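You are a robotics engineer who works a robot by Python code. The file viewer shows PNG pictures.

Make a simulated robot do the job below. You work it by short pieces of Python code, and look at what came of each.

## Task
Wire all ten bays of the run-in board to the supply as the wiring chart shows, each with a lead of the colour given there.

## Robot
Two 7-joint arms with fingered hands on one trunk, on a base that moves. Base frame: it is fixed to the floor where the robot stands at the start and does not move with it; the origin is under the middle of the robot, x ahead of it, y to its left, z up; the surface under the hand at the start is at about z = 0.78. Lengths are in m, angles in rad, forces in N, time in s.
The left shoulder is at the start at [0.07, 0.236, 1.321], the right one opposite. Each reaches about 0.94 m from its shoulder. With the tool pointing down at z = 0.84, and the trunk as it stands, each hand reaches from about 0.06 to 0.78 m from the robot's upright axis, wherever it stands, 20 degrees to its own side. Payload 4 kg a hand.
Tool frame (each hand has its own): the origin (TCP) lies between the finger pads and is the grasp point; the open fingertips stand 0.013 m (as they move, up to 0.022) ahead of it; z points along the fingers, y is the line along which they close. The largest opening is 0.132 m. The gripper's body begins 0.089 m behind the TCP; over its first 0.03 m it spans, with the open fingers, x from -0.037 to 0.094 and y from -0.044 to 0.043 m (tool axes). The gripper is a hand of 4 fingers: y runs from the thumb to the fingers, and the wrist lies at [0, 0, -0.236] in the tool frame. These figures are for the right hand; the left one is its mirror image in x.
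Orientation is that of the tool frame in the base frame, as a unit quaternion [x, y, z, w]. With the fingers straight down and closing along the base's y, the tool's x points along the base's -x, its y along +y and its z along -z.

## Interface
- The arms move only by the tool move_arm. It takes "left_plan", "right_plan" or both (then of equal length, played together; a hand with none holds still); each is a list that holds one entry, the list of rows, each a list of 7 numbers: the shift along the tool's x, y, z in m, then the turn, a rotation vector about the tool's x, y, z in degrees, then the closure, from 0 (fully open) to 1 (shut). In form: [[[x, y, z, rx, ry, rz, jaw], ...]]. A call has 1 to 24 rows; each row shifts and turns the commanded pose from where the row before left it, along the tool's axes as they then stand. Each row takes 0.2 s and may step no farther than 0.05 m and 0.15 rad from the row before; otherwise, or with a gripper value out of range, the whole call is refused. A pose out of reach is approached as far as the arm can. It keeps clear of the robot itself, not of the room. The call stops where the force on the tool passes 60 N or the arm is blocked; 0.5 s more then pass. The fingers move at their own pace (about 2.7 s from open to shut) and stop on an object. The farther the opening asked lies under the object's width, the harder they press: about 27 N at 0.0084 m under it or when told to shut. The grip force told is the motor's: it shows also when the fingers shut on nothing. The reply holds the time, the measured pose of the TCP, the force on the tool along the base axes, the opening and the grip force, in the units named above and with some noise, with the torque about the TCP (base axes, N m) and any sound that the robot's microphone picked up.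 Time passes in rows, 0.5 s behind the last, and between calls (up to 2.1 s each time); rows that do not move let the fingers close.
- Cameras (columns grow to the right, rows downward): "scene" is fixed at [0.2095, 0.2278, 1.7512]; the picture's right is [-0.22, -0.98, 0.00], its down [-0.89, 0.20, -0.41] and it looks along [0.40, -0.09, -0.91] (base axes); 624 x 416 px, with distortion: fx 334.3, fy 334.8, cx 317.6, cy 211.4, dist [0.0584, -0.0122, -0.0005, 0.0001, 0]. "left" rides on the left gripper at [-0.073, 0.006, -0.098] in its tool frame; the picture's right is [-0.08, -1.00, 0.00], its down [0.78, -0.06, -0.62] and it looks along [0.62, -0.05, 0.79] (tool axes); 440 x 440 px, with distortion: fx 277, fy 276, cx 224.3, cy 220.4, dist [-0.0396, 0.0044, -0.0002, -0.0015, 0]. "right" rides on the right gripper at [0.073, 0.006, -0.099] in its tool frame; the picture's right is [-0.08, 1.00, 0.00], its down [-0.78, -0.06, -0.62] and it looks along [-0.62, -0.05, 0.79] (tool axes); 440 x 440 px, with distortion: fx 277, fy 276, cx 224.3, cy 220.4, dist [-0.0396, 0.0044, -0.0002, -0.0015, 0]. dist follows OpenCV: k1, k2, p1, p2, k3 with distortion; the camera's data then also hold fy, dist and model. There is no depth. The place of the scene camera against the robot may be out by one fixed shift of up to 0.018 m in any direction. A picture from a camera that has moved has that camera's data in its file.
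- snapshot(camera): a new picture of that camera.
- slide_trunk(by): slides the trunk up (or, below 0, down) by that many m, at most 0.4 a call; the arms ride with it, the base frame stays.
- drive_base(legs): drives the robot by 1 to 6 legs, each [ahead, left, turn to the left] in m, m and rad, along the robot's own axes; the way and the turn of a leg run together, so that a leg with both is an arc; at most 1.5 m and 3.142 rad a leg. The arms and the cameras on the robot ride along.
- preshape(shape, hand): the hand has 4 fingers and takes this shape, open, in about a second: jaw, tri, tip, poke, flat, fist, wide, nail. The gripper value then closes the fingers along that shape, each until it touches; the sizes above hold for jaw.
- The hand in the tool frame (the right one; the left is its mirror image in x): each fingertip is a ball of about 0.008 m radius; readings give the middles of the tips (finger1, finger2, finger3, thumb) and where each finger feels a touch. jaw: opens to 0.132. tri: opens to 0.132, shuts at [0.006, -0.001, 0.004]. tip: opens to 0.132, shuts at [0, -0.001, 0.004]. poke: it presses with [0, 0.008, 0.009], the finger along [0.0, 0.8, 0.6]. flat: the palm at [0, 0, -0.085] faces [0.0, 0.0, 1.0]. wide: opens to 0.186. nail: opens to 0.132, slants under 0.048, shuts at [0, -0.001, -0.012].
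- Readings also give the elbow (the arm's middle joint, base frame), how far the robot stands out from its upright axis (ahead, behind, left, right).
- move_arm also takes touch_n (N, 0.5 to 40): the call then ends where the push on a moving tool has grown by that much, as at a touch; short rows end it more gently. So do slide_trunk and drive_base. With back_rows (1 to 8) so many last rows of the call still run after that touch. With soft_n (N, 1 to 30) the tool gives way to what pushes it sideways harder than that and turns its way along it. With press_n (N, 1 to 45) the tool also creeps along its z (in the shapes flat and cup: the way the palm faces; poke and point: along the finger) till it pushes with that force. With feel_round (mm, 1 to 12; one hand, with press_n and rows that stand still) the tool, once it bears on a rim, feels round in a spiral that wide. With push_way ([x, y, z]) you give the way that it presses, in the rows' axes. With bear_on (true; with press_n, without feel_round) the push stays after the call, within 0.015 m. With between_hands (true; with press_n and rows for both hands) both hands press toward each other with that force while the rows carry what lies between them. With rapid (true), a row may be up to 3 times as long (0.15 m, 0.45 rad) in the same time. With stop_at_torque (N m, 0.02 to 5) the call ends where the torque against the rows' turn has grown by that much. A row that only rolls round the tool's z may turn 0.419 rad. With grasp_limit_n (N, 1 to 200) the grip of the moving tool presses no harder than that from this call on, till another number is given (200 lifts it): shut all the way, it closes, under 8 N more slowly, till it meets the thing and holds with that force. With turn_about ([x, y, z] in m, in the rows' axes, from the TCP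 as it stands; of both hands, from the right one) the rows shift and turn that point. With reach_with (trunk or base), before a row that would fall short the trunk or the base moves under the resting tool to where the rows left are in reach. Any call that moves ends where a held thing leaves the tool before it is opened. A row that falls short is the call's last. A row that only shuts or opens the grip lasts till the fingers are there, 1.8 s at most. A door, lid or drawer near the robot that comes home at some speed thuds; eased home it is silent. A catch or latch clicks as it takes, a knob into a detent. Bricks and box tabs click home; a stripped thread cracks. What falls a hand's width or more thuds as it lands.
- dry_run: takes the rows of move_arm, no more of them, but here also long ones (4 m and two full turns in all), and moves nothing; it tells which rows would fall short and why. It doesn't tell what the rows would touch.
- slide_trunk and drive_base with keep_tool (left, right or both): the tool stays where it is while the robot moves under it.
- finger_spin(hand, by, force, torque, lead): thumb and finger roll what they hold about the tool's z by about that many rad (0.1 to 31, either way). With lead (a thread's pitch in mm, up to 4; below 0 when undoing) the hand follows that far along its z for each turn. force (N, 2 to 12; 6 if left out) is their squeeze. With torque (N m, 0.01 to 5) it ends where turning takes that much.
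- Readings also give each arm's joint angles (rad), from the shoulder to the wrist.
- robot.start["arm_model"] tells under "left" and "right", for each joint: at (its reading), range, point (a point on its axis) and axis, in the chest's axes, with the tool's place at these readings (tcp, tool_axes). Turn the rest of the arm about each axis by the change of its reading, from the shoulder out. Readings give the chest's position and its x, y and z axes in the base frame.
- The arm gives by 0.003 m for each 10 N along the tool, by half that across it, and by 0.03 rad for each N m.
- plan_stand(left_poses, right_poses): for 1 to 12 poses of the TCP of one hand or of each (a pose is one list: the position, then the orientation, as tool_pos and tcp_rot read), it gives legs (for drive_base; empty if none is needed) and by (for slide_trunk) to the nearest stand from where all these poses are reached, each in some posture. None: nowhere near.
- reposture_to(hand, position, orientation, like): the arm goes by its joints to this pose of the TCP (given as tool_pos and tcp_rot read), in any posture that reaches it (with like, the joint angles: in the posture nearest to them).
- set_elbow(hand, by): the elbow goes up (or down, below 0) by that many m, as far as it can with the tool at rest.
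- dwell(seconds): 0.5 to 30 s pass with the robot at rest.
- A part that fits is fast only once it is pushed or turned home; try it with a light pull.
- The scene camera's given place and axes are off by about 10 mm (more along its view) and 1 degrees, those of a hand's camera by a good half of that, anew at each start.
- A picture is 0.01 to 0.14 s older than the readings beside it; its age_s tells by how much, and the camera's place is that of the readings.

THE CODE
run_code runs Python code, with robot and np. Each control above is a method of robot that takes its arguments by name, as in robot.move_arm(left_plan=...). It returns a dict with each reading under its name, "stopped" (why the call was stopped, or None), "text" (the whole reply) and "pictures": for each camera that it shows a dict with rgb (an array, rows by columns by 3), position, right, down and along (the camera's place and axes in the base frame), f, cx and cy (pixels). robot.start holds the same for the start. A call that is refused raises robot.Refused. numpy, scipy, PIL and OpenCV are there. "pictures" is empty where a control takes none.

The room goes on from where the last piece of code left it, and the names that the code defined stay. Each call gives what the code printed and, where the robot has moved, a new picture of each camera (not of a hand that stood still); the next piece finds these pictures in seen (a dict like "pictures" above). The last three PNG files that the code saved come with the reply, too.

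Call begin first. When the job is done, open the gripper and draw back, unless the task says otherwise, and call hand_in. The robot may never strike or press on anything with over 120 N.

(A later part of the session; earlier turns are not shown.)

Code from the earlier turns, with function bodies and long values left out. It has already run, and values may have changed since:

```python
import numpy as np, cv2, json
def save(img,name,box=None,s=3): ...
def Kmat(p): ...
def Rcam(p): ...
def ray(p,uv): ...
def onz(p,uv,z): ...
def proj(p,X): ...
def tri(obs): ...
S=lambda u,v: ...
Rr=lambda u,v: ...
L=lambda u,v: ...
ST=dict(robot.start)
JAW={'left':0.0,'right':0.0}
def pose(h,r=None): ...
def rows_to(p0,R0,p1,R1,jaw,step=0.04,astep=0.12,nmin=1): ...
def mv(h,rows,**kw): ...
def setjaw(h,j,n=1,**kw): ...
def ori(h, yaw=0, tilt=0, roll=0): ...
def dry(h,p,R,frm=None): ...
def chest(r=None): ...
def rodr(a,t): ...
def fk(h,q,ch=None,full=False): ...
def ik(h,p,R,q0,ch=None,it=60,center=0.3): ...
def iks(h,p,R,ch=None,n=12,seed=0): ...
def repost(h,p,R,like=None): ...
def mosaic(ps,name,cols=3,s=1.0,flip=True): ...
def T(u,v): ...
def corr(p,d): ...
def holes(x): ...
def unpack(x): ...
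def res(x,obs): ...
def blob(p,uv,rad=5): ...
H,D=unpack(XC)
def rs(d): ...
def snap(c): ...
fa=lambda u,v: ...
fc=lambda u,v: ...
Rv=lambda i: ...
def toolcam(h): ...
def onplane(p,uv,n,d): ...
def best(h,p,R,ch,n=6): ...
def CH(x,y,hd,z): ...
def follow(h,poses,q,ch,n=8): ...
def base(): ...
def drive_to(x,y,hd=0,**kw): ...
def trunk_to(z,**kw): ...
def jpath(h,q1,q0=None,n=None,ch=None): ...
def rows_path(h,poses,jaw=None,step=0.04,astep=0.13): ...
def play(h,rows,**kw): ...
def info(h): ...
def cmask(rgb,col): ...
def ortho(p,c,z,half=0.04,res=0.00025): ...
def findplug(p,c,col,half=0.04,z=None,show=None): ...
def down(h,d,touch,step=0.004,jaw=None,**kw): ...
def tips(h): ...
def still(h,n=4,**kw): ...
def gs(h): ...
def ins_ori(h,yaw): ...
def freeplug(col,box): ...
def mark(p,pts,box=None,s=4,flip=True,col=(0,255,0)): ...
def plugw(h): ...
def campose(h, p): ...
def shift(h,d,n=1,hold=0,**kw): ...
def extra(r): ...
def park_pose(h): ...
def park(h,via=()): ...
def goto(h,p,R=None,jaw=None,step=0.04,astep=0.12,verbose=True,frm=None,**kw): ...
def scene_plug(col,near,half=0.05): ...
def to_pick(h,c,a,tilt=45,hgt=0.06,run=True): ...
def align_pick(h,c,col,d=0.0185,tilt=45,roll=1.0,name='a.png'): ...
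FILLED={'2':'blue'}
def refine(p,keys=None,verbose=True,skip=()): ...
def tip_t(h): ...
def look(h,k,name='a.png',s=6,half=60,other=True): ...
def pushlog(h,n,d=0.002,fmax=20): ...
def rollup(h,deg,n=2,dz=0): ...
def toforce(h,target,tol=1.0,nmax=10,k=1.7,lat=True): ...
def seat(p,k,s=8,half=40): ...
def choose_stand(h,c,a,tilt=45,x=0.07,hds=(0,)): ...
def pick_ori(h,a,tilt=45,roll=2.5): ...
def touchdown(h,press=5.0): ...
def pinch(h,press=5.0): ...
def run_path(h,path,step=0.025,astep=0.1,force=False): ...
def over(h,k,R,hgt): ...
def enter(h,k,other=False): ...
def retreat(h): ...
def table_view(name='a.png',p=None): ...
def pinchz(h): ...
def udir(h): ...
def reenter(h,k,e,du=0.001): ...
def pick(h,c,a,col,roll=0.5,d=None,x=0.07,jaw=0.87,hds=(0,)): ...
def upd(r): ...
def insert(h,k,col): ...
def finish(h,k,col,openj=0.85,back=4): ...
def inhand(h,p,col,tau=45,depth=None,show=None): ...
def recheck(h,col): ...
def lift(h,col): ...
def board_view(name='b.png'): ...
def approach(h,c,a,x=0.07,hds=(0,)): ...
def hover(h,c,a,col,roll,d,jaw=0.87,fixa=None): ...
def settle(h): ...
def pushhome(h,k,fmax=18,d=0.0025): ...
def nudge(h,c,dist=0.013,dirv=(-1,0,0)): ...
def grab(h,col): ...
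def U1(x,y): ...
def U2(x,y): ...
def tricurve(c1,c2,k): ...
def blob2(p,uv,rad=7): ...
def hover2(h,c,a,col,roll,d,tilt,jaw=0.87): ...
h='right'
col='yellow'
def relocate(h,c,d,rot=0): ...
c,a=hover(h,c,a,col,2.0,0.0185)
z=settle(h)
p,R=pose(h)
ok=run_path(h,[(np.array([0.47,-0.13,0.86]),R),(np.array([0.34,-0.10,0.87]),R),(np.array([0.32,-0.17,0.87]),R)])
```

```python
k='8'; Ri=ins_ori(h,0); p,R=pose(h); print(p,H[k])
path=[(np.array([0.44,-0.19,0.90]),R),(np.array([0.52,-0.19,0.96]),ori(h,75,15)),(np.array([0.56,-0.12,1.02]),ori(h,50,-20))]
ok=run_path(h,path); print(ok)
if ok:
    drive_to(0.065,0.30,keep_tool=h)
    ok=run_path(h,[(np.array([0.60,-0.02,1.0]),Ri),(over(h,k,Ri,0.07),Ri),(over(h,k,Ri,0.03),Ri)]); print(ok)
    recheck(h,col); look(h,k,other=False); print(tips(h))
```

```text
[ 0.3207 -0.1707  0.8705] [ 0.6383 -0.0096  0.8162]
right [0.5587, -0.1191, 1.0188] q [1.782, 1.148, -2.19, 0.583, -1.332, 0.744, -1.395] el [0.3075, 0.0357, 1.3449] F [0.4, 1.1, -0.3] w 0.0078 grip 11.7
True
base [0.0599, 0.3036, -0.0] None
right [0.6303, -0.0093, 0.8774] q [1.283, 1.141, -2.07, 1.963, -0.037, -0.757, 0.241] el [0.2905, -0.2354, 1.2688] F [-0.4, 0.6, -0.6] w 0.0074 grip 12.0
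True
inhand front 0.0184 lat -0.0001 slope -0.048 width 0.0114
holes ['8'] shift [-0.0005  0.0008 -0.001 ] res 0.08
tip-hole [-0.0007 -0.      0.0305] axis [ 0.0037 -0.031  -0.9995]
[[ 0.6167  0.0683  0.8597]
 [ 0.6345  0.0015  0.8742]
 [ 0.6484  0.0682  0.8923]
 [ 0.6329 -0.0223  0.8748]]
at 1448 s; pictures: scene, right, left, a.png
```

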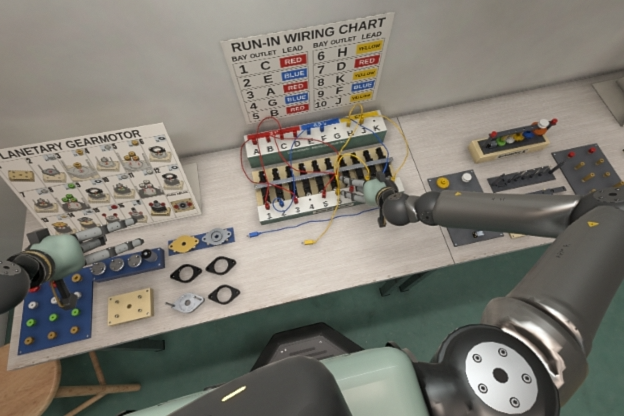

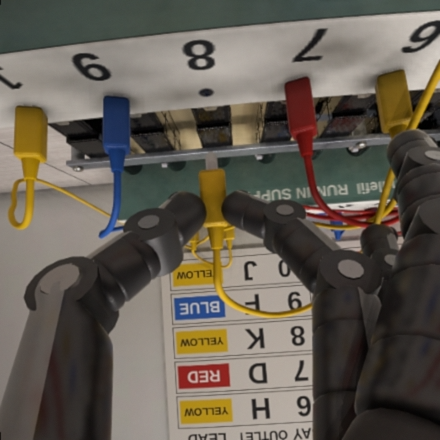

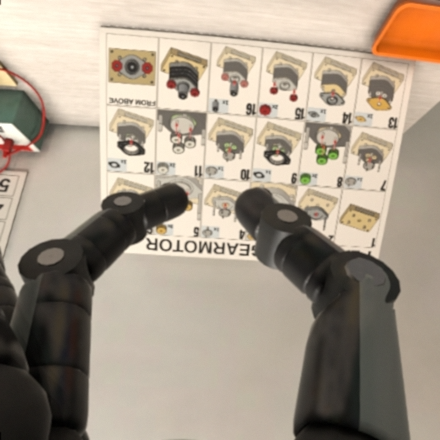

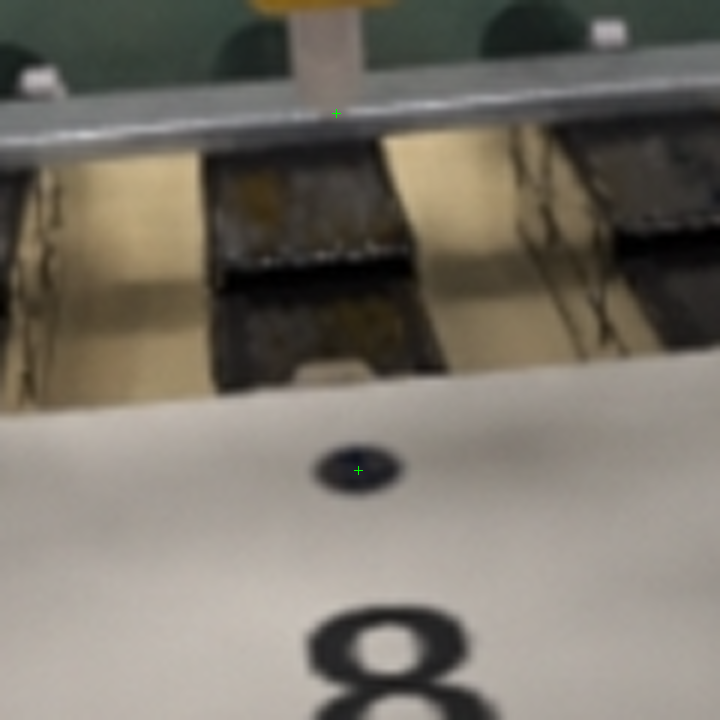

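```python
rollup(h,3.0,3)
r=insert(h,k,col); print(r)
```

```text
holes ['8'] shift [-0.0004 -0.0005 -0.0006] res 0.05
tip-hole [-0.0008  0.0014  0.0305] axis [ 0.0039  0.0229 -0.9997]
holes ['8'] shift [-0.0002  0.0002 -0.0006] res 0.05
tip-hole [-0.      0.0008  0.0095] axis [ 0.004   0.0229 -0.9997]
holes ['8'] shift [ 0.     -0.0001  0.0001] res 0.01
tip-hole [ 0.0006 -0.001   0.0032] axis [ 0.0054  0.0219 -0.9997]
holes ['8'] shift [-0.0002 -0.0002 -0.0004] res 0.03
tip-hole [0.0014 0.0005 0.0034] axis [ 0.0043  0.0239 -0.9997]
holes ['8'] shift [ 0.     -0.0001  0.    ] res 0.00
tip-hole [0.0001 0.0002 0.0025] axis [ 0.0041  0.0231 -0.9997]
touch True [ 0.32 -0.54 -0.23] [None, [-0.0011, 0.0074, 0.0048], None, [-0.0005, -0.0054, 0.0039]]
holes ['8'] shift [-0.0003  0.0007 -0.0011] res 0.09
tip-hole [-0.0028  0.0006 -0.0028] axis [ 0.0031  0.0238 -0.9997]
False
at 1456 s; pictures: scene, right, b.png, a.png
```

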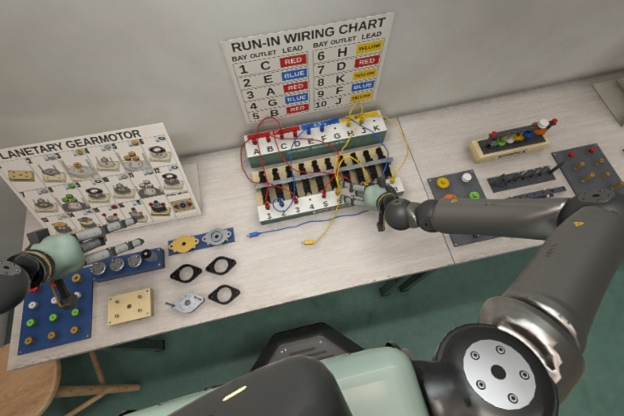

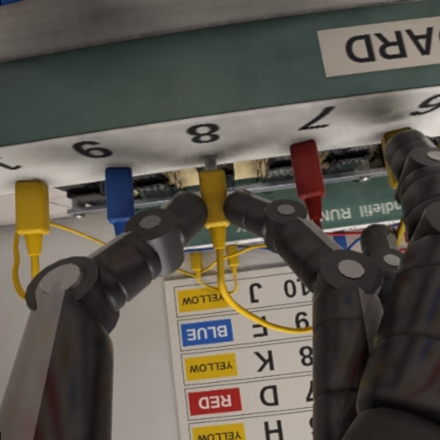

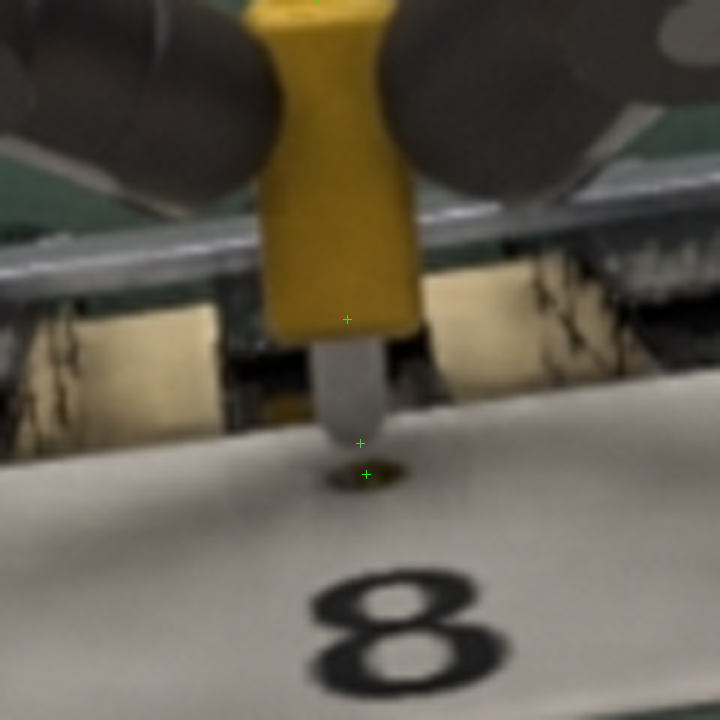

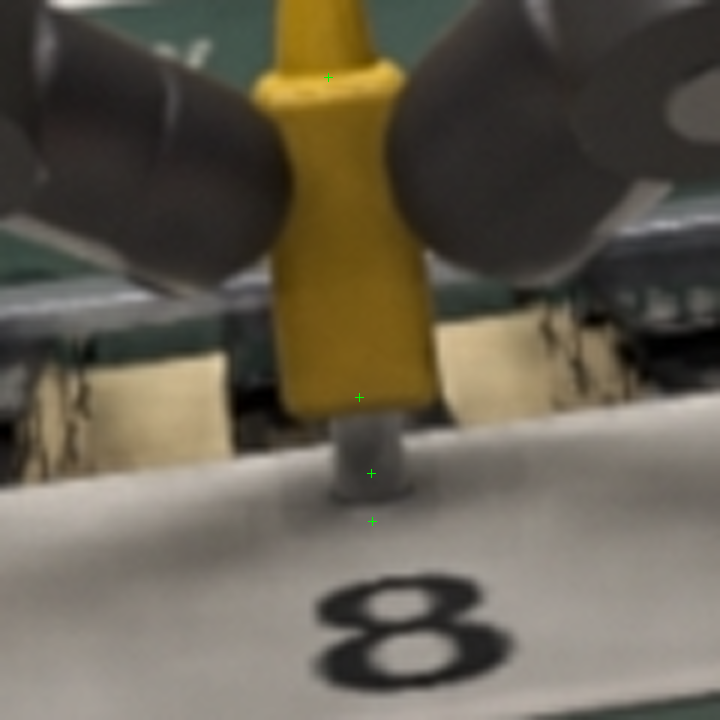

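```python
FILLED[k]=col
e=pushhome(h,k)
if e[2]<-0.0095: print(finish(h,k,col))
```

```text
-0.3:4/1 1.3:5/1 2.6:9/2 5.0:11/3 7.6:9/2 10.1:12/2s0.03 10.5:18/4s0.09 9.5:22/6s0.06
no holes seen
tip-hole [ 0.0007  0.0001 -0.0108] axis [ 0.0178  0.0288 -0.9994]
toforce 0.5 [(0.8364, np.float64(13.1)), (0.8373, np.float64(3.5)), (0.8375, np.float64(2.1)), (0.8373, np.float64(2.0)), (0.8384, np.float64(1.2))] [0.78 0.2  1.17]
toforce -3 [(0.8385, np.float64(-0.3)), (0.8387, np.float64(-2.9))] [-0.66  1.7  -2.86]
reseat [-2.52, -1.56, 11.6]
toforce 2.5 [(0.8368, np.float64(4.1)), (0.8368, np.float64(3.9))] [0.65 0.05 3.92]
open 0.0186 [0.46, -0.27, 2.2] HELD
None [-0.1, -0.1, 0.0]
no holes seen
True
at 1481 s; pictures: scene, right, b.png, c.png
```

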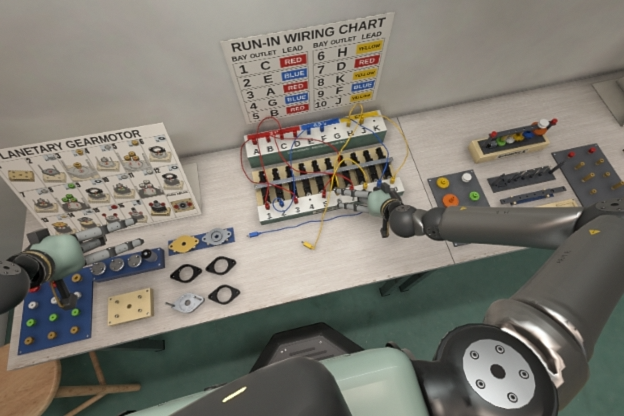

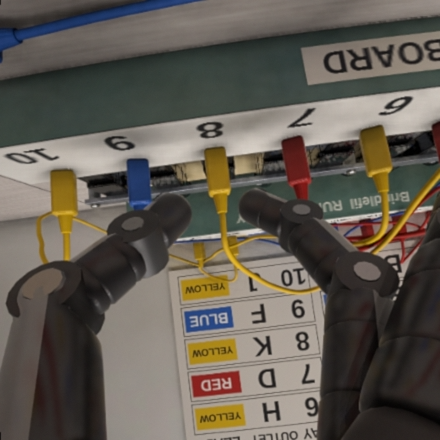

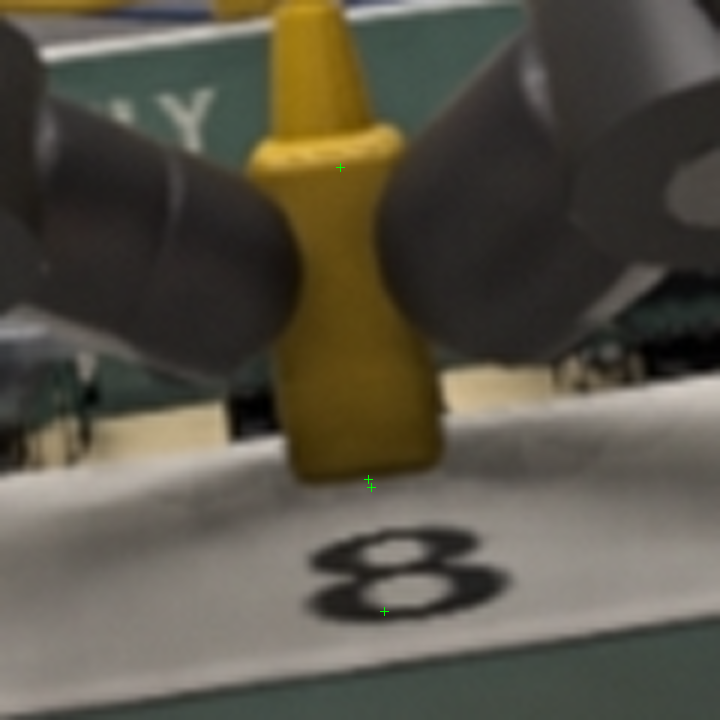

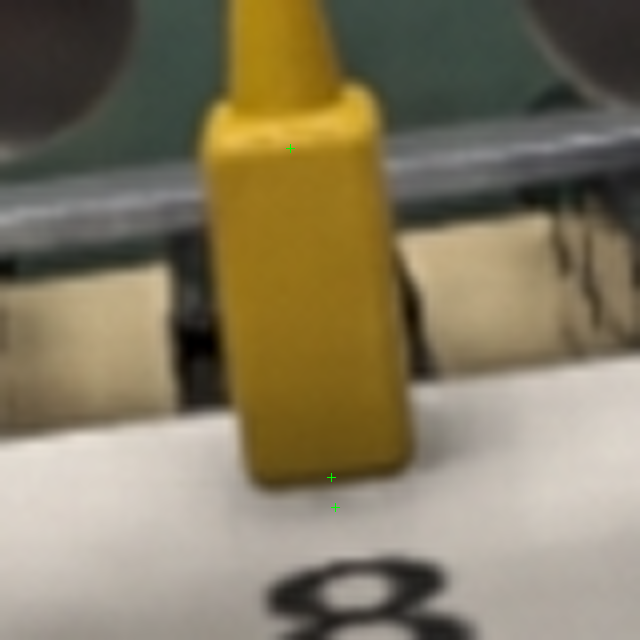

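```python
r=mv(h,[[0,0,-0.01,0,0,0,JAW[h]]]*5+[[0,0,0,0,0,0,JAW[h]]],touch_n=5); print(r['stopped'])
p=snap('scene'); save(p['rgb'][130:270,270:430],'a.png',None,6)
```

```text
None
at 1484 s; pictures: scene, right, a.png
```

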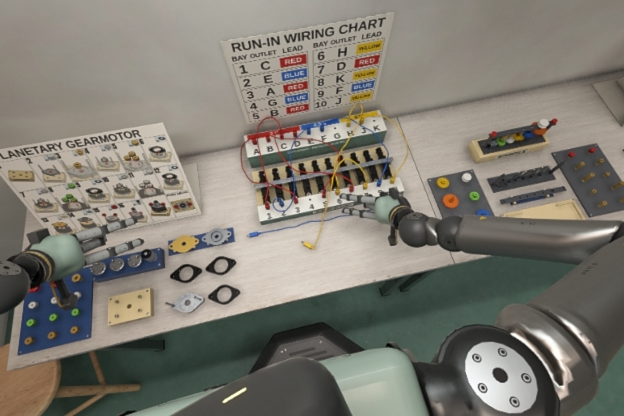

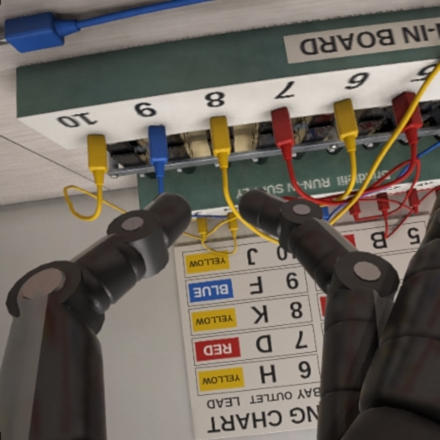

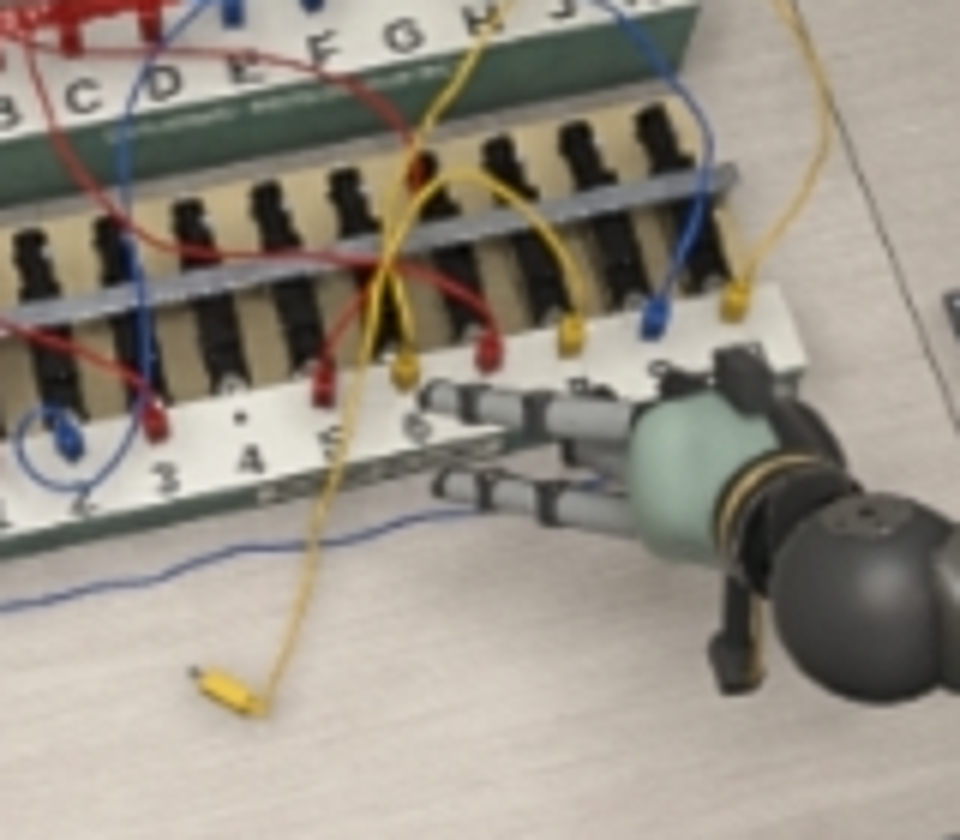

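```python
retreat(h); drive_to(0.06,0.12); PL=table_view()
```

```text
right [0.5305, -0.0544, 1.0803] q [0.248, 1.347, -0.044, 2.438, -1.459, -0.452, 0.813] el [0.1821, -0.273, 1.2608] F [0.1, 0.5, 0.5] w 0.02 grip 0.2
base [0.0609, 0.1183, -0.005] None
0 blue [ 0.576 -0.094] [ 0.02 -1.  ]
1 yellow [0.503 0.201] [0.67 0.74]
2 blue [0.574 0.354] [0.03 1.  ]
at 1492 s; pictures: scene, right, left, a.png
```

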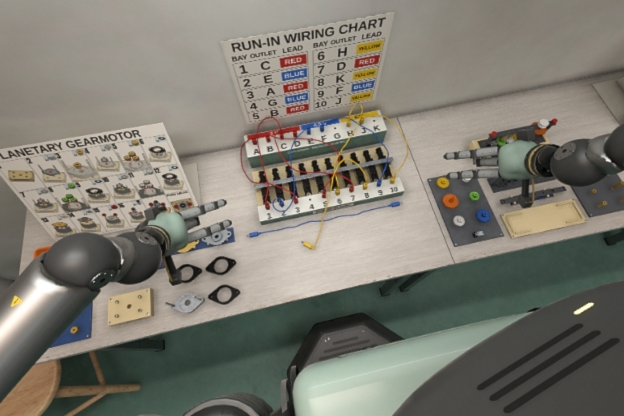

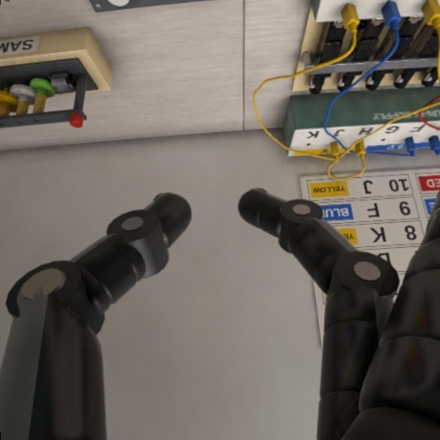

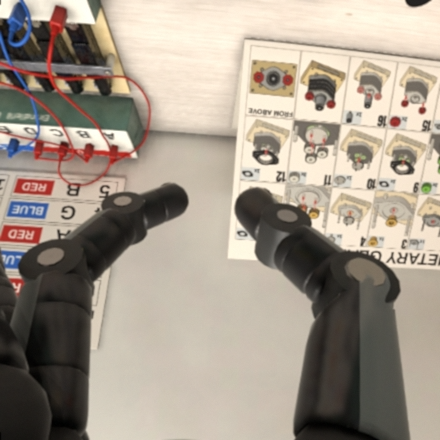

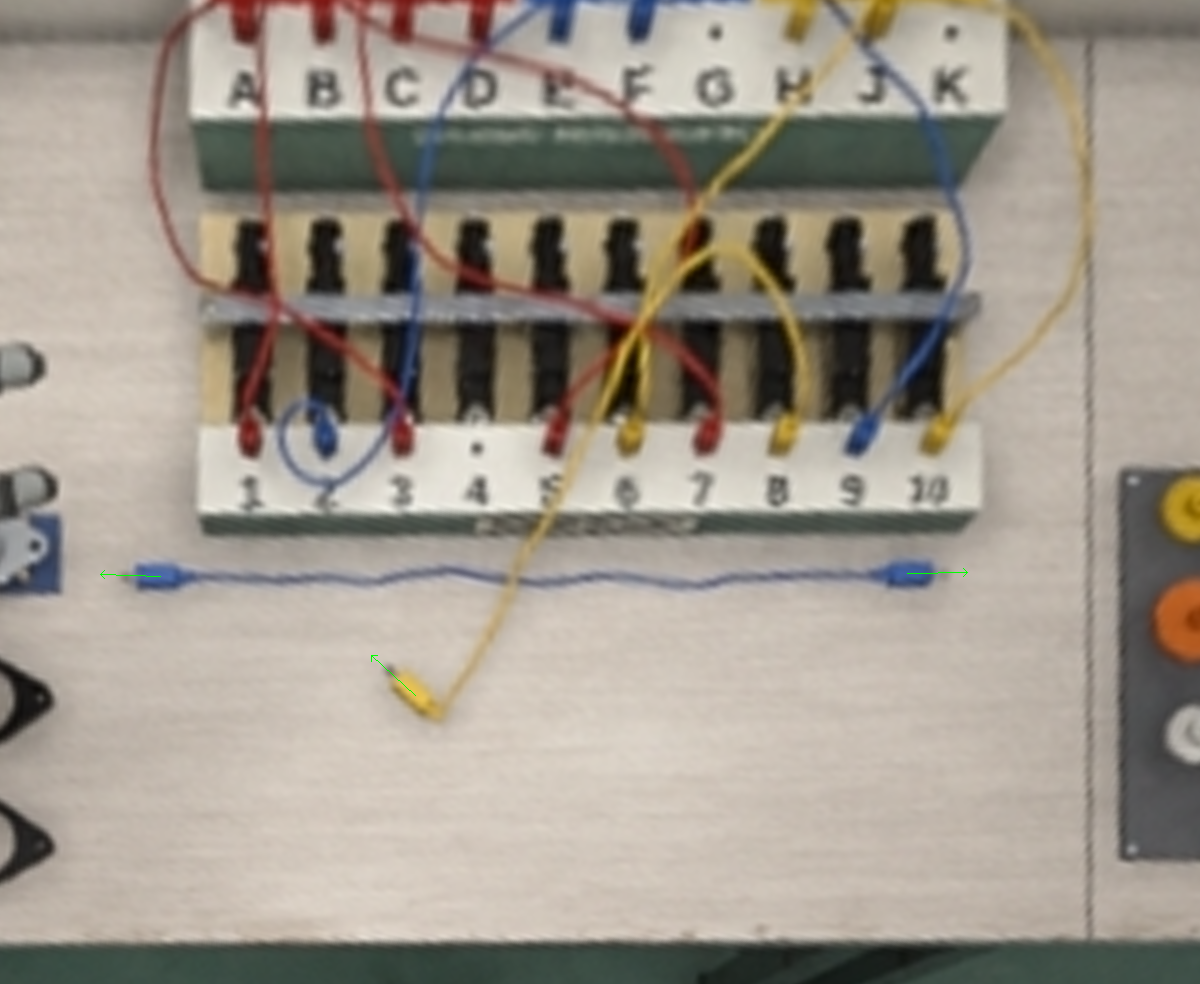

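```python
h='left'; col='yellow'; c,a=PL[1][1],PL[1][2]
for x in (0.07,-0.03,-0.13):
    for hds in ((0,),(0.3,),(0.6,)):
        print(x,hds,choose_stand(h,c,a,x=x,hds=hds))
```

```text
[(np.float64(0.49), np.float64(-0.299), 0, np.float64(2.03)), (np.float64(0.54), np.float64(-0.349), 0, np.float64(1.97)), (np.float64(0.57), np.float64(-0.399), 0, np.float64(1.89)), (np.float64(0.53), np.float64(-0.449), 0, np.float64(1.79)), (np.float64(0.51), np.float64(-0.499), 0, np.float64(1.67)), (np.float64(0.51), np.float64(-0.549), 0, np.float64(1.52))]
0.07 (0,) (np.float64(0.57), np.float64(-0.399), 0, np.float64(1.89))
[(np.float64(0.49), np.float64(-0.299), 0.3, np.float64(2.02)), (np.float64(0.54), np.float64(-0.349), 0.3, np.float64(1.97)), (np.float64(0.57), np.float64(-0.399), 0.3, np.float64(1.89)), (np.float64(0.53), np.float64(-0.449), 0.3, np.float64(1.79)), (np.float64(0.51), np.float64(-0.499), 0.3, np.float64(1.66)), (np.float64(0.5), np.float64(-0.549), 0.3, np.float64(1.52))]
0.07 (0.3,) (np.float64(0.57), np.float64(-0.399), 0.3, np.float64(1.89))
[(np.float64(0.49), np.float64(-0.299), 0.6, np.float64(2.02)), (np.float64(0.55), np.float64(-0.349), 0.6, np.float64(1.97)), (np.float64(0.57), np.float64(-0.399), 0.6, np.float64(1.89)), (np.float64(0.53), np.float64(-0.449), 0.6, np.float64(1.78)), (np.float64(0.51), np.float64(-0.499), 0.6, np.float64(1.66)), (np.float64(0.5), np.float64(-0.549), 0.6, np.float64(1.52))]
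0.07 (0.6,) (np.float64(0.57), np.float64(-0.399), 0.6, np.float64(1.89))
[(np.float64(0.61), np.float64(-0.299), 0, np.float64(1.74)), (np.float64(0.79), np.float64(-0.349), 0, np.float64(1.7)), (np.float64(0.7), np.float64(-0.399), 0, np.float64(1.62)), (np.float64(0.61), np.float64(-0.449), 0, np.float64(1.53)), (np.float64(0.54), np.float64(-0.499), 0, np.float64(1.4)), (np.float64(0.5), np.float64(-0.549), 0, np.float64(1.24))]
-0.03 (0,) (np.float64(0.79), np.float64(-0.349), 0, np.float64(1.7))
[(np.float64(0.61), np.float64(-0.299), 0.3, np.float64(1.74)), (np.float64(0.79), np.float64(-0.349), 0.3, np.float64(1.7)), (np.float64(0.7), np.float64(-0.399), 0.3, np.float64(1.62)), (np.float64(0.61), np.float64(-0.449), 0.3, np.float64(1.52)), (np.float64(0.54), np.float64(-0.499), 0.3, np.float64(1.4)), (np.float64(0.5), np.float64(-0.549), 0.3, np.float64(1.24))]
-0.03 (0.3,) (np.float64(0.79), np.float64(-0.349), 0.3, np.float64(1.7))
[(np.float64(0.61), np.float64(-0.299), 0.6, np.float64(1.74)), (np.float64(0.79), np.float64(-0.349), 0.6, np.float64(1.69)), (np.float64(0.7), np.float64(-0.399), 0.6, np.float64(1.62)), (np.float64(0.61), np.float64(-0.449), 0.6, np.float64(1.52)), (np.float64(0.54), np.float64(-0.499), 0.6, np.float64(1.39)), (np.float64(0.5), np.float64(-0.549), 0.6, np.float64(1.24))]
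-0.03 (0.6,) (np.float64(0.79), np.float64(-0.349), 0.6, np.float64(1.69))
[(np.float64(0.64), np.float64(-0.299), 0, np.float64(1.39)), (np.float64(0.75), np.float64(-0.349), 0, np.float64(1.34)), (np.float64(0.75), np.float64(-0.399), 0, np.float64(1.26)), (np.float64(0.68), np.float64(-0.449), 0, np.float64(1.15)), (np.float64(0.63), np.float64(-0.499), 0, np.float64(1.0)), (np.float64(0.32), np.float64(-0.549), 0, np.float64(0.78))]
-0.13 (0,) (np.float64(0.75), np.float64(-0.349), 0, np.float64(1.34))
[(np.float64(0.64), np.float64(-0.299), 0.3, np.float64(1.39)), (np.float64(0.75), np.float64(-0.349), 0.3, np.float64(1.33)), (np.float64(0.75), np.float64(-0.399), 0.3, np.float64(1.25)), (np.float64(0.68), np.float64(-0.449), 0.3, np.float64(1.14)), (np.float64(0.63), np.float64(-0.499), 0.3, np.float64(0.99)), (np.float64(0.3), np.float64(-0.549), 0.3, np.float64(0.78))]
-0.13 (0.3,) (np.float64(0.75), np.float64(-0.349), 0.3, np.float64(1.33))
[(np.float64(0.64), np.float64(-0.299), 0.6, np.float64(1.38)), (np.float64(0.75), np.float64(-0.349), 0.6, np.float64(1.33)), (np.float64(0.75), np.float64(-0.399), 0.6, np.float64(1.25)), (np.float64(0.68), np.float64(-0.449), 0.6, np.float64(1.14)), (np.float64(0.63), np.float64(-0.499), 0.6, np.float64(0.99)), (np.float64(0.27), np.float64(-0.549), 0.6, np.float64(0.77))]
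-0.13 (0.6,) (np.float64(0.75), np.float64(-0.349), 0.6, np.float64(1.33))
at 1492 s; pictures: none, as the robot has not moved
```

```python
if approach(h,c,a,x=0.01):
    c,a=hover(h,c,a,col,2.0,0.0195); z=settle(h); print(z)
```

```text
[(np.float64(0.64), np.float64(-0.299), 0, np.float64(1.86)), (np.float64(0.7), np.float64(-0.349), 0, np.float64(1.82)), (np.float64(0.66), np.float64(-0.399), 0, np.float64(1.74)), (np.float64(0.59), np.float64(-0.449), 0, np.float64(1.64)), (np.float64(0.53), np.float64(-0.499), 0, np.float64(1.52)), (np.float64(0.48), np.float64(-0.549), 0, np.float64(1.37))]
base [0.0158, -0.3447, 0.003] None
[ 0.62  1.28 -1.31  1.83 -0.49 -1.1  -2.24] 0.0 0.68
every row is in reach
[[0.5, 0.02, 1.06], [0.52, 0.04, 1.04], [0.53, 0.05, 1.01], [0.54, 0.07, 0.98], [0.54, 0.1, 0.98], [0.53, 0.13, 0.93], [0.52, 0.16, 0.89], [0.49, 0.19, 0.84]]
left [0.4945, 0.1898, 0.8447] q [1.215, 1.258, -1.991, 1.843, -0.578, -1.051, -1.967] el [0.2041, 0.2103, 1.2712] F [0.0, 0.2, -0.1] w 0.0233 grip 0.0
plug [0.5052 0.207  0.788 ] [0.6811 0.7322 0.    ] 0.012
plug [0.5054 0.2066 0.788 ] [0.6873 0.7264 0.    ] 0.0119
plug [0.5052 0.2068 0.788 ] [0.6849 0.7286 0.    ] 0.0121 rest [-0.0001  0.0003  0.    ]
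touch True tips z [0.8206 0.7929 0.7887 0.7919] touch [None, None, None, [0.0061, -0.019, 0.0152]]
pinch z 0.7919 [-0.49, 0.18, 5.0] [-0.04, -0.09, -0.02] [0.819  0.7917 0.788  0.791 ]
0.7919
at 1511 s; pictures: scene, right, left, a.png, b.png
```

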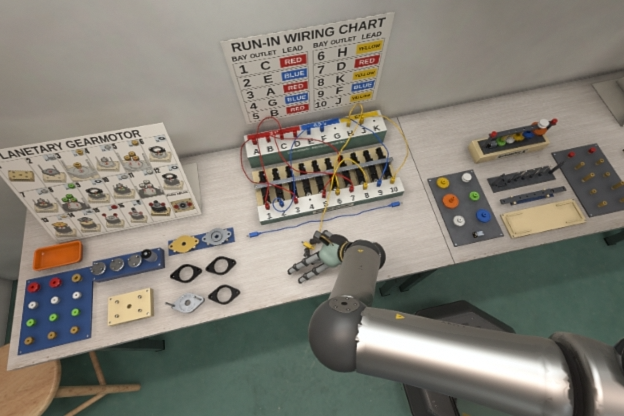

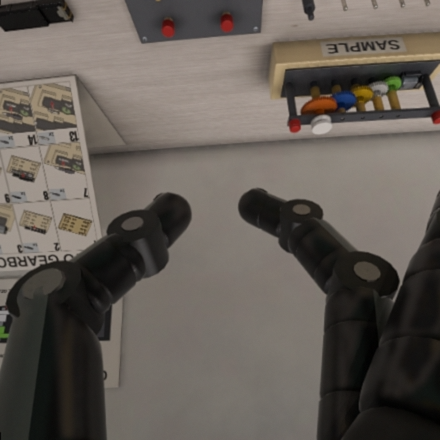

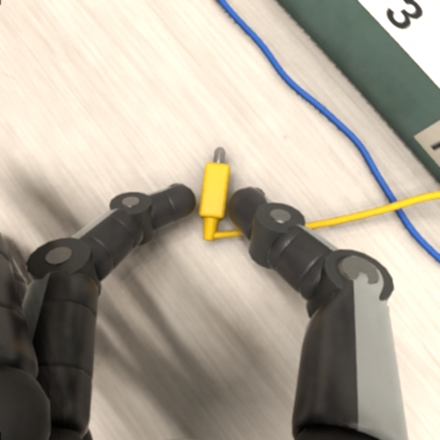

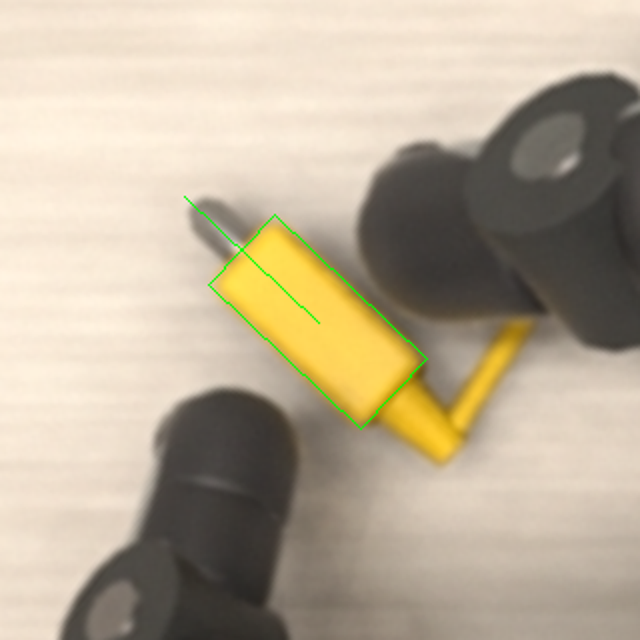

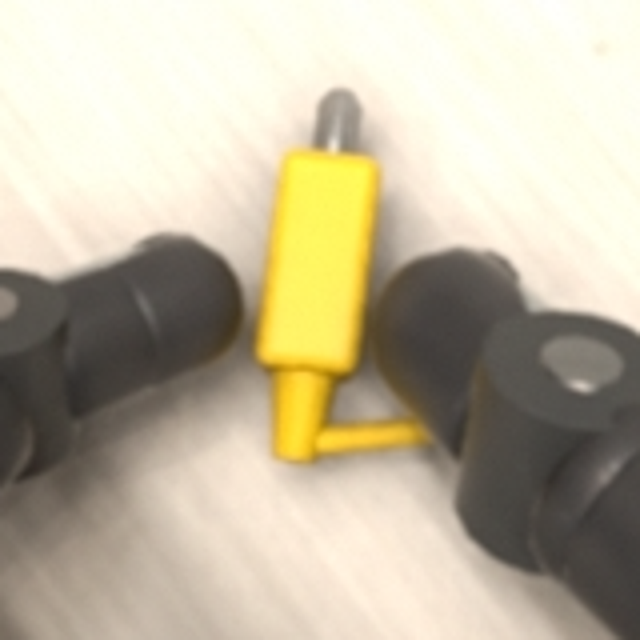

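```python
grab(h,col)
k='K'; Ri=ins_ori(h,0); p,R=pose(h); print(p,H[k])
path=[(p+[0.01,-0.02,0.07],R),(np.array([0.53,0.14,0.96]),ori(h,-95,35)),(np.array([0.55,0.10,1.0]),ori(h,-75,10)),(np.array([0.58,0.03,1.05]),ori(h,-50,-20))]
ok=run_path(h,path); print(ok)
if ok:
    drive_to(0.06,-0.38,keep_tool=h)
    ok=run_path(h,[(np.array([0.62,-0.06,1.08]),Ri),(np.array([0.76,H[k][1],1.04]),Ri),(over(h,k,Ri,0.06),Ri)]); print(ok)
    recheck(h,col); look(h,k,other=False)
```

```text
1512.9 [-0.0231  0.091  -0.0028  0.      0.0117  0.0057  0.023   0.0953 -0.0073 -0.0002 -0.0136  0.0042] 3.3 0.0081 [None, [0.0007, 0.0055, 0.0053], [0.027, 0.0952, -0.0017], [0.0018, -0.0108, 0.0089]]
z 0.7919 [0.31, -0.54, 6.03] [0.11, 0.15, 0.03]
1516.3 [-0.0231  0.0782  0.004   0.      0.0117  0.0057  0.0234  0.0793  0.0037 -0.0004 -0.0116  0.0045] 11.7 0.0068 [None, [-0.0003, 0.0059, 0.0045], None, [-0.0004, -0.0066, 0.0034]]
inhand front 0.0192 lat 0.0008 slope -0.051 width 0.0113
[0.4982 0.1971 0.8233] [ 0.8538 -0.0975  0.8519]
left [0.5802, 0.0319, 1.0471] q [1.88, 1.183, -1.936, 1.689, -1.147, 0.236, -0.332] el [0.2354, 0.199, 1.3673] F [-0.6, 1.2, 0.5] w 0.0071 grip 12.2
True
base [0.0547, -0.3809, 0.005] None
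left [0.8471, -0.0961, 0.9454] q [1.536, 0.709, -2.0, 1.335, -0.449, -0.351, 0.569] el [0.4087, 0.0592, 1.2949] F [-0.4, 0.7, -0.8] w 0.0069 grip 12.1
True
inhand front 0.0188 lat -0.0013 slope -0.080 width 0.0152
in-hand reading differs; kept the old one
holes ['K'] shift [ 0.0003 -0.001   0.0004] res 0.08
tip-hole [ 0.0014 -0.0003  0.0602] axis [ 0.0005  0.0009 -1.    ]
at 1529 s; pictures: scene, right, left, b.png, a.png
```

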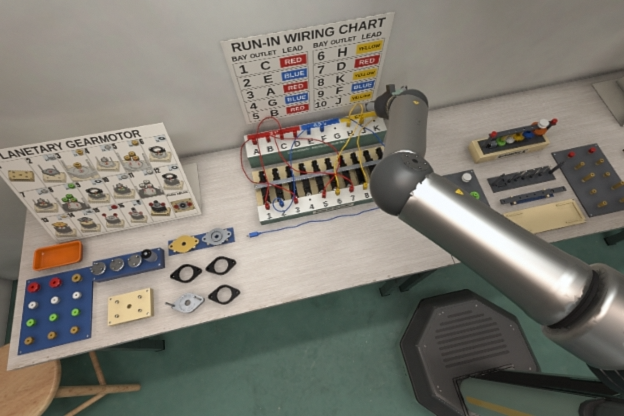

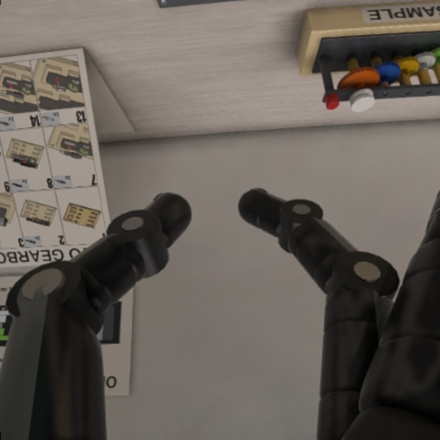

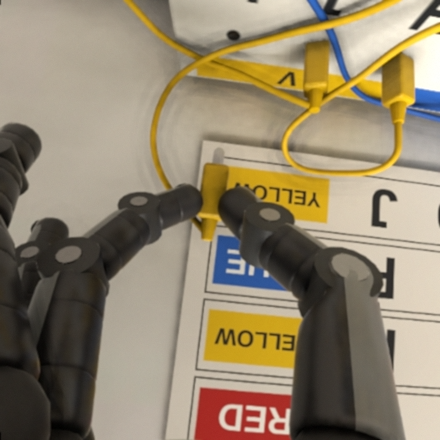

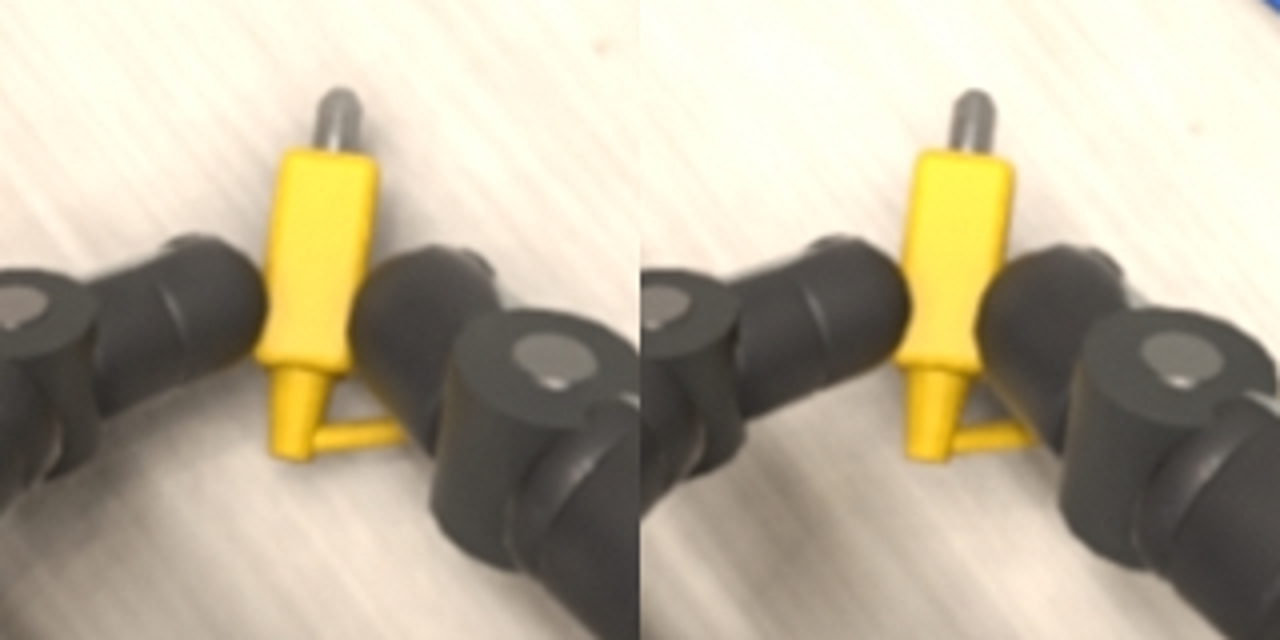

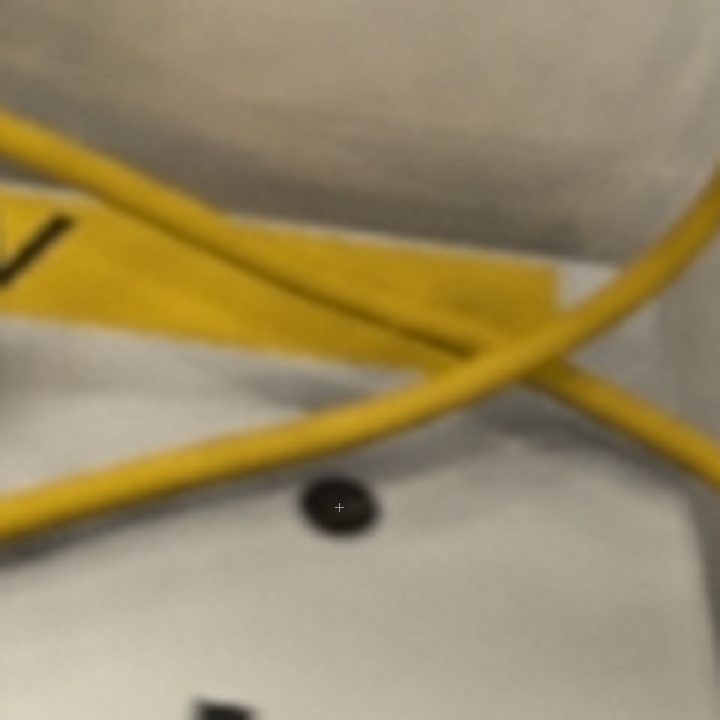

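```python
run_path(h,[(over(h,k,Ri,0.028),Ri)]); e,_=look(h,k,None,other=False); p1=snap(h)
shift(h,[-0.02,0,-0.008],4,2); p2=snap(h); e,_=look(h,k,None,other=False)
save(np.hstack([p1['rgb'][0:220,110:330],p2['rgb'][0:220,110:330]]),'a.png',None,3)
```

```text
left [0.8433, -0.0984, 0.912] q [1.449, 0.679, -2.004, 1.276, -0.365, -0.365, 0.541] el [0.4085, 0.051, 1.2777] F [-0.2, -0.1, 0.4] w 0.0069 grip 12.5
no holes seen
tip-hole [-0.0011 -0.0013  0.0266] axis [ 0.0022 -0.0017 -1.    ]
no holes seen
tip-hole [-0.0219 -0.0006  0.0188] axis [ 0.0036  0.0021 -1.    ]
at 1532 s; pictures: scene, left, a.png
```

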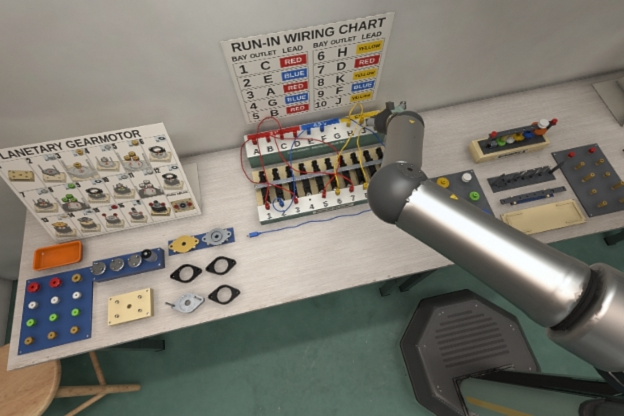

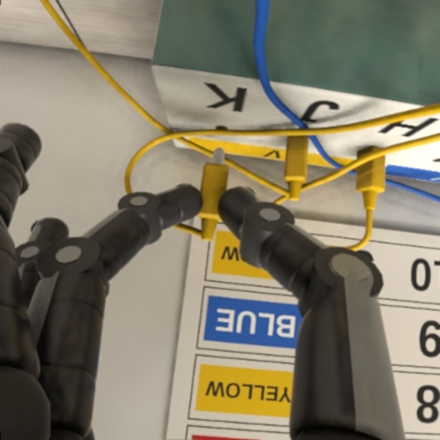

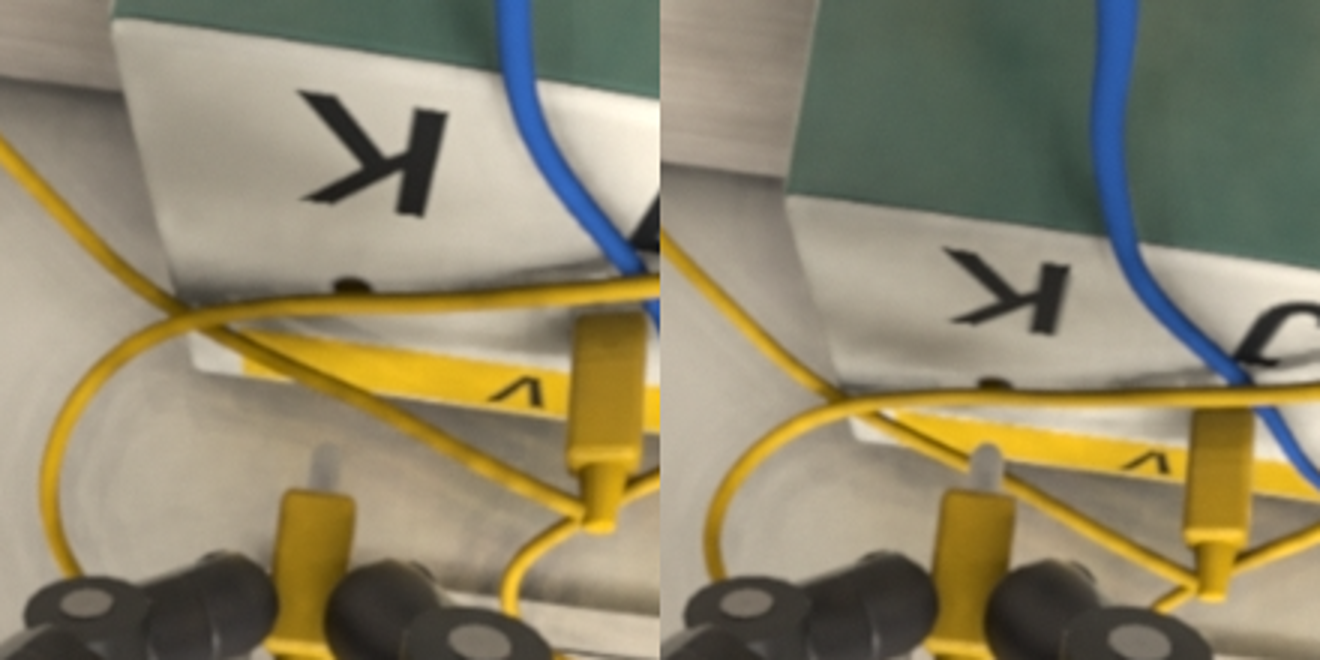

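```python
ok=run_path(h,[(np.array([0.81,-0.11,1.0]),Ri),(np.array([0.80,-0.17,1.08]),Ri),(np.array([0.80,-0.22,1.10]),Ri)]); print(ok)
p=snap('scene'); save(p['rgb'][60:220,300:480],'a.png',None,5)
```

```text
left [0.8002, -0.2193, 1.0991] q [1.778, 0.613, -1.841, 1.641, -0.937, -0.48, 0.951] el [0.4248, 0.0265, 1.3763] F [0.0, -0.2, 0.0] w 0.0068 grip 11.8
True
at 1535 s; pictures: scene, left, a.png
```

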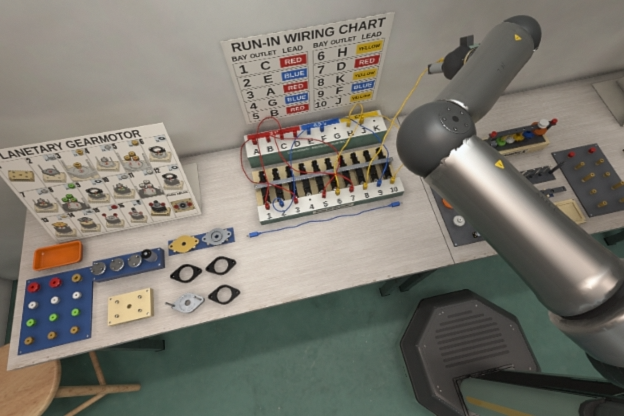

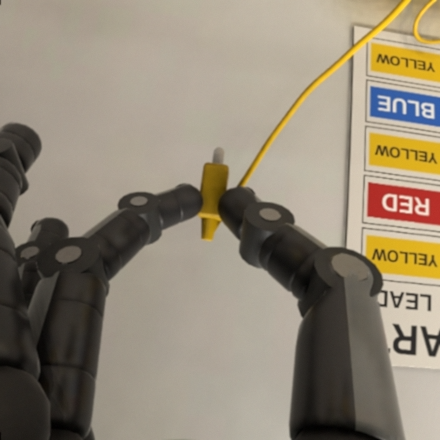

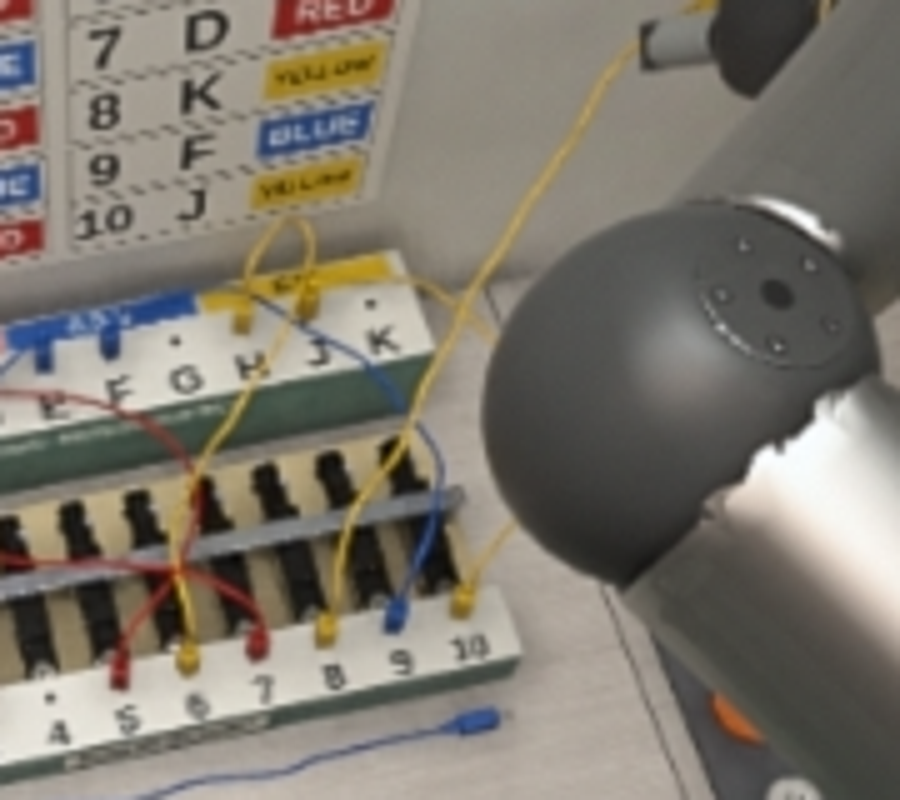

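```python
ims=[]
for P in ([0.835,-0.19,0.99],[0.843,-0.15,0.945],over(h,k,Ri,0.04)):
    run_path(h,[(np.array(P),Ri)]); ims.append(snap(h)['rgb'])
save(np.hstack(ims),'b.png',None,1)
look(h,k,s=4,half=90,other=False); p1=snap(h)
```

```text
left [0.8359, -0.1913, 0.9919] q [1.595, 0.583, -1.958, 1.431, -0.611, -0.48, 0.745] el [0.4328, 0.0215, 1.3233] F [-0.3, -0.4, 0.1] w 0.0069 grip 11.9
left [0.8435, -0.1523, 0.9442] q [1.504, 0.609, -1.998, 1.33, -0.463, -0.429, 0.646] el [0.4275, 0.0298, 1.2949] F [-0.5, 0.4, -0.4] w 0.0069 grip 12.6
left [0.8461, -0.0962, 0.9232] q [1.464, 0.679, -2.016, 1.267, -0.368, -0.337, 0.546] el [0.4116, 0.0492, 1.2878] F [-0.4, 0.7, 0.0] w 0.0069 grip 12.2
holes ['K'] shift [0.001  0.0003 0.0018] res 0.12
tip-hole [ 0.0013 -0.0001  0.0395] axis [ 0.0003 -0.0045 -1.    ]
at 1538 s; pictures: scene, left, b.png, a.png
```

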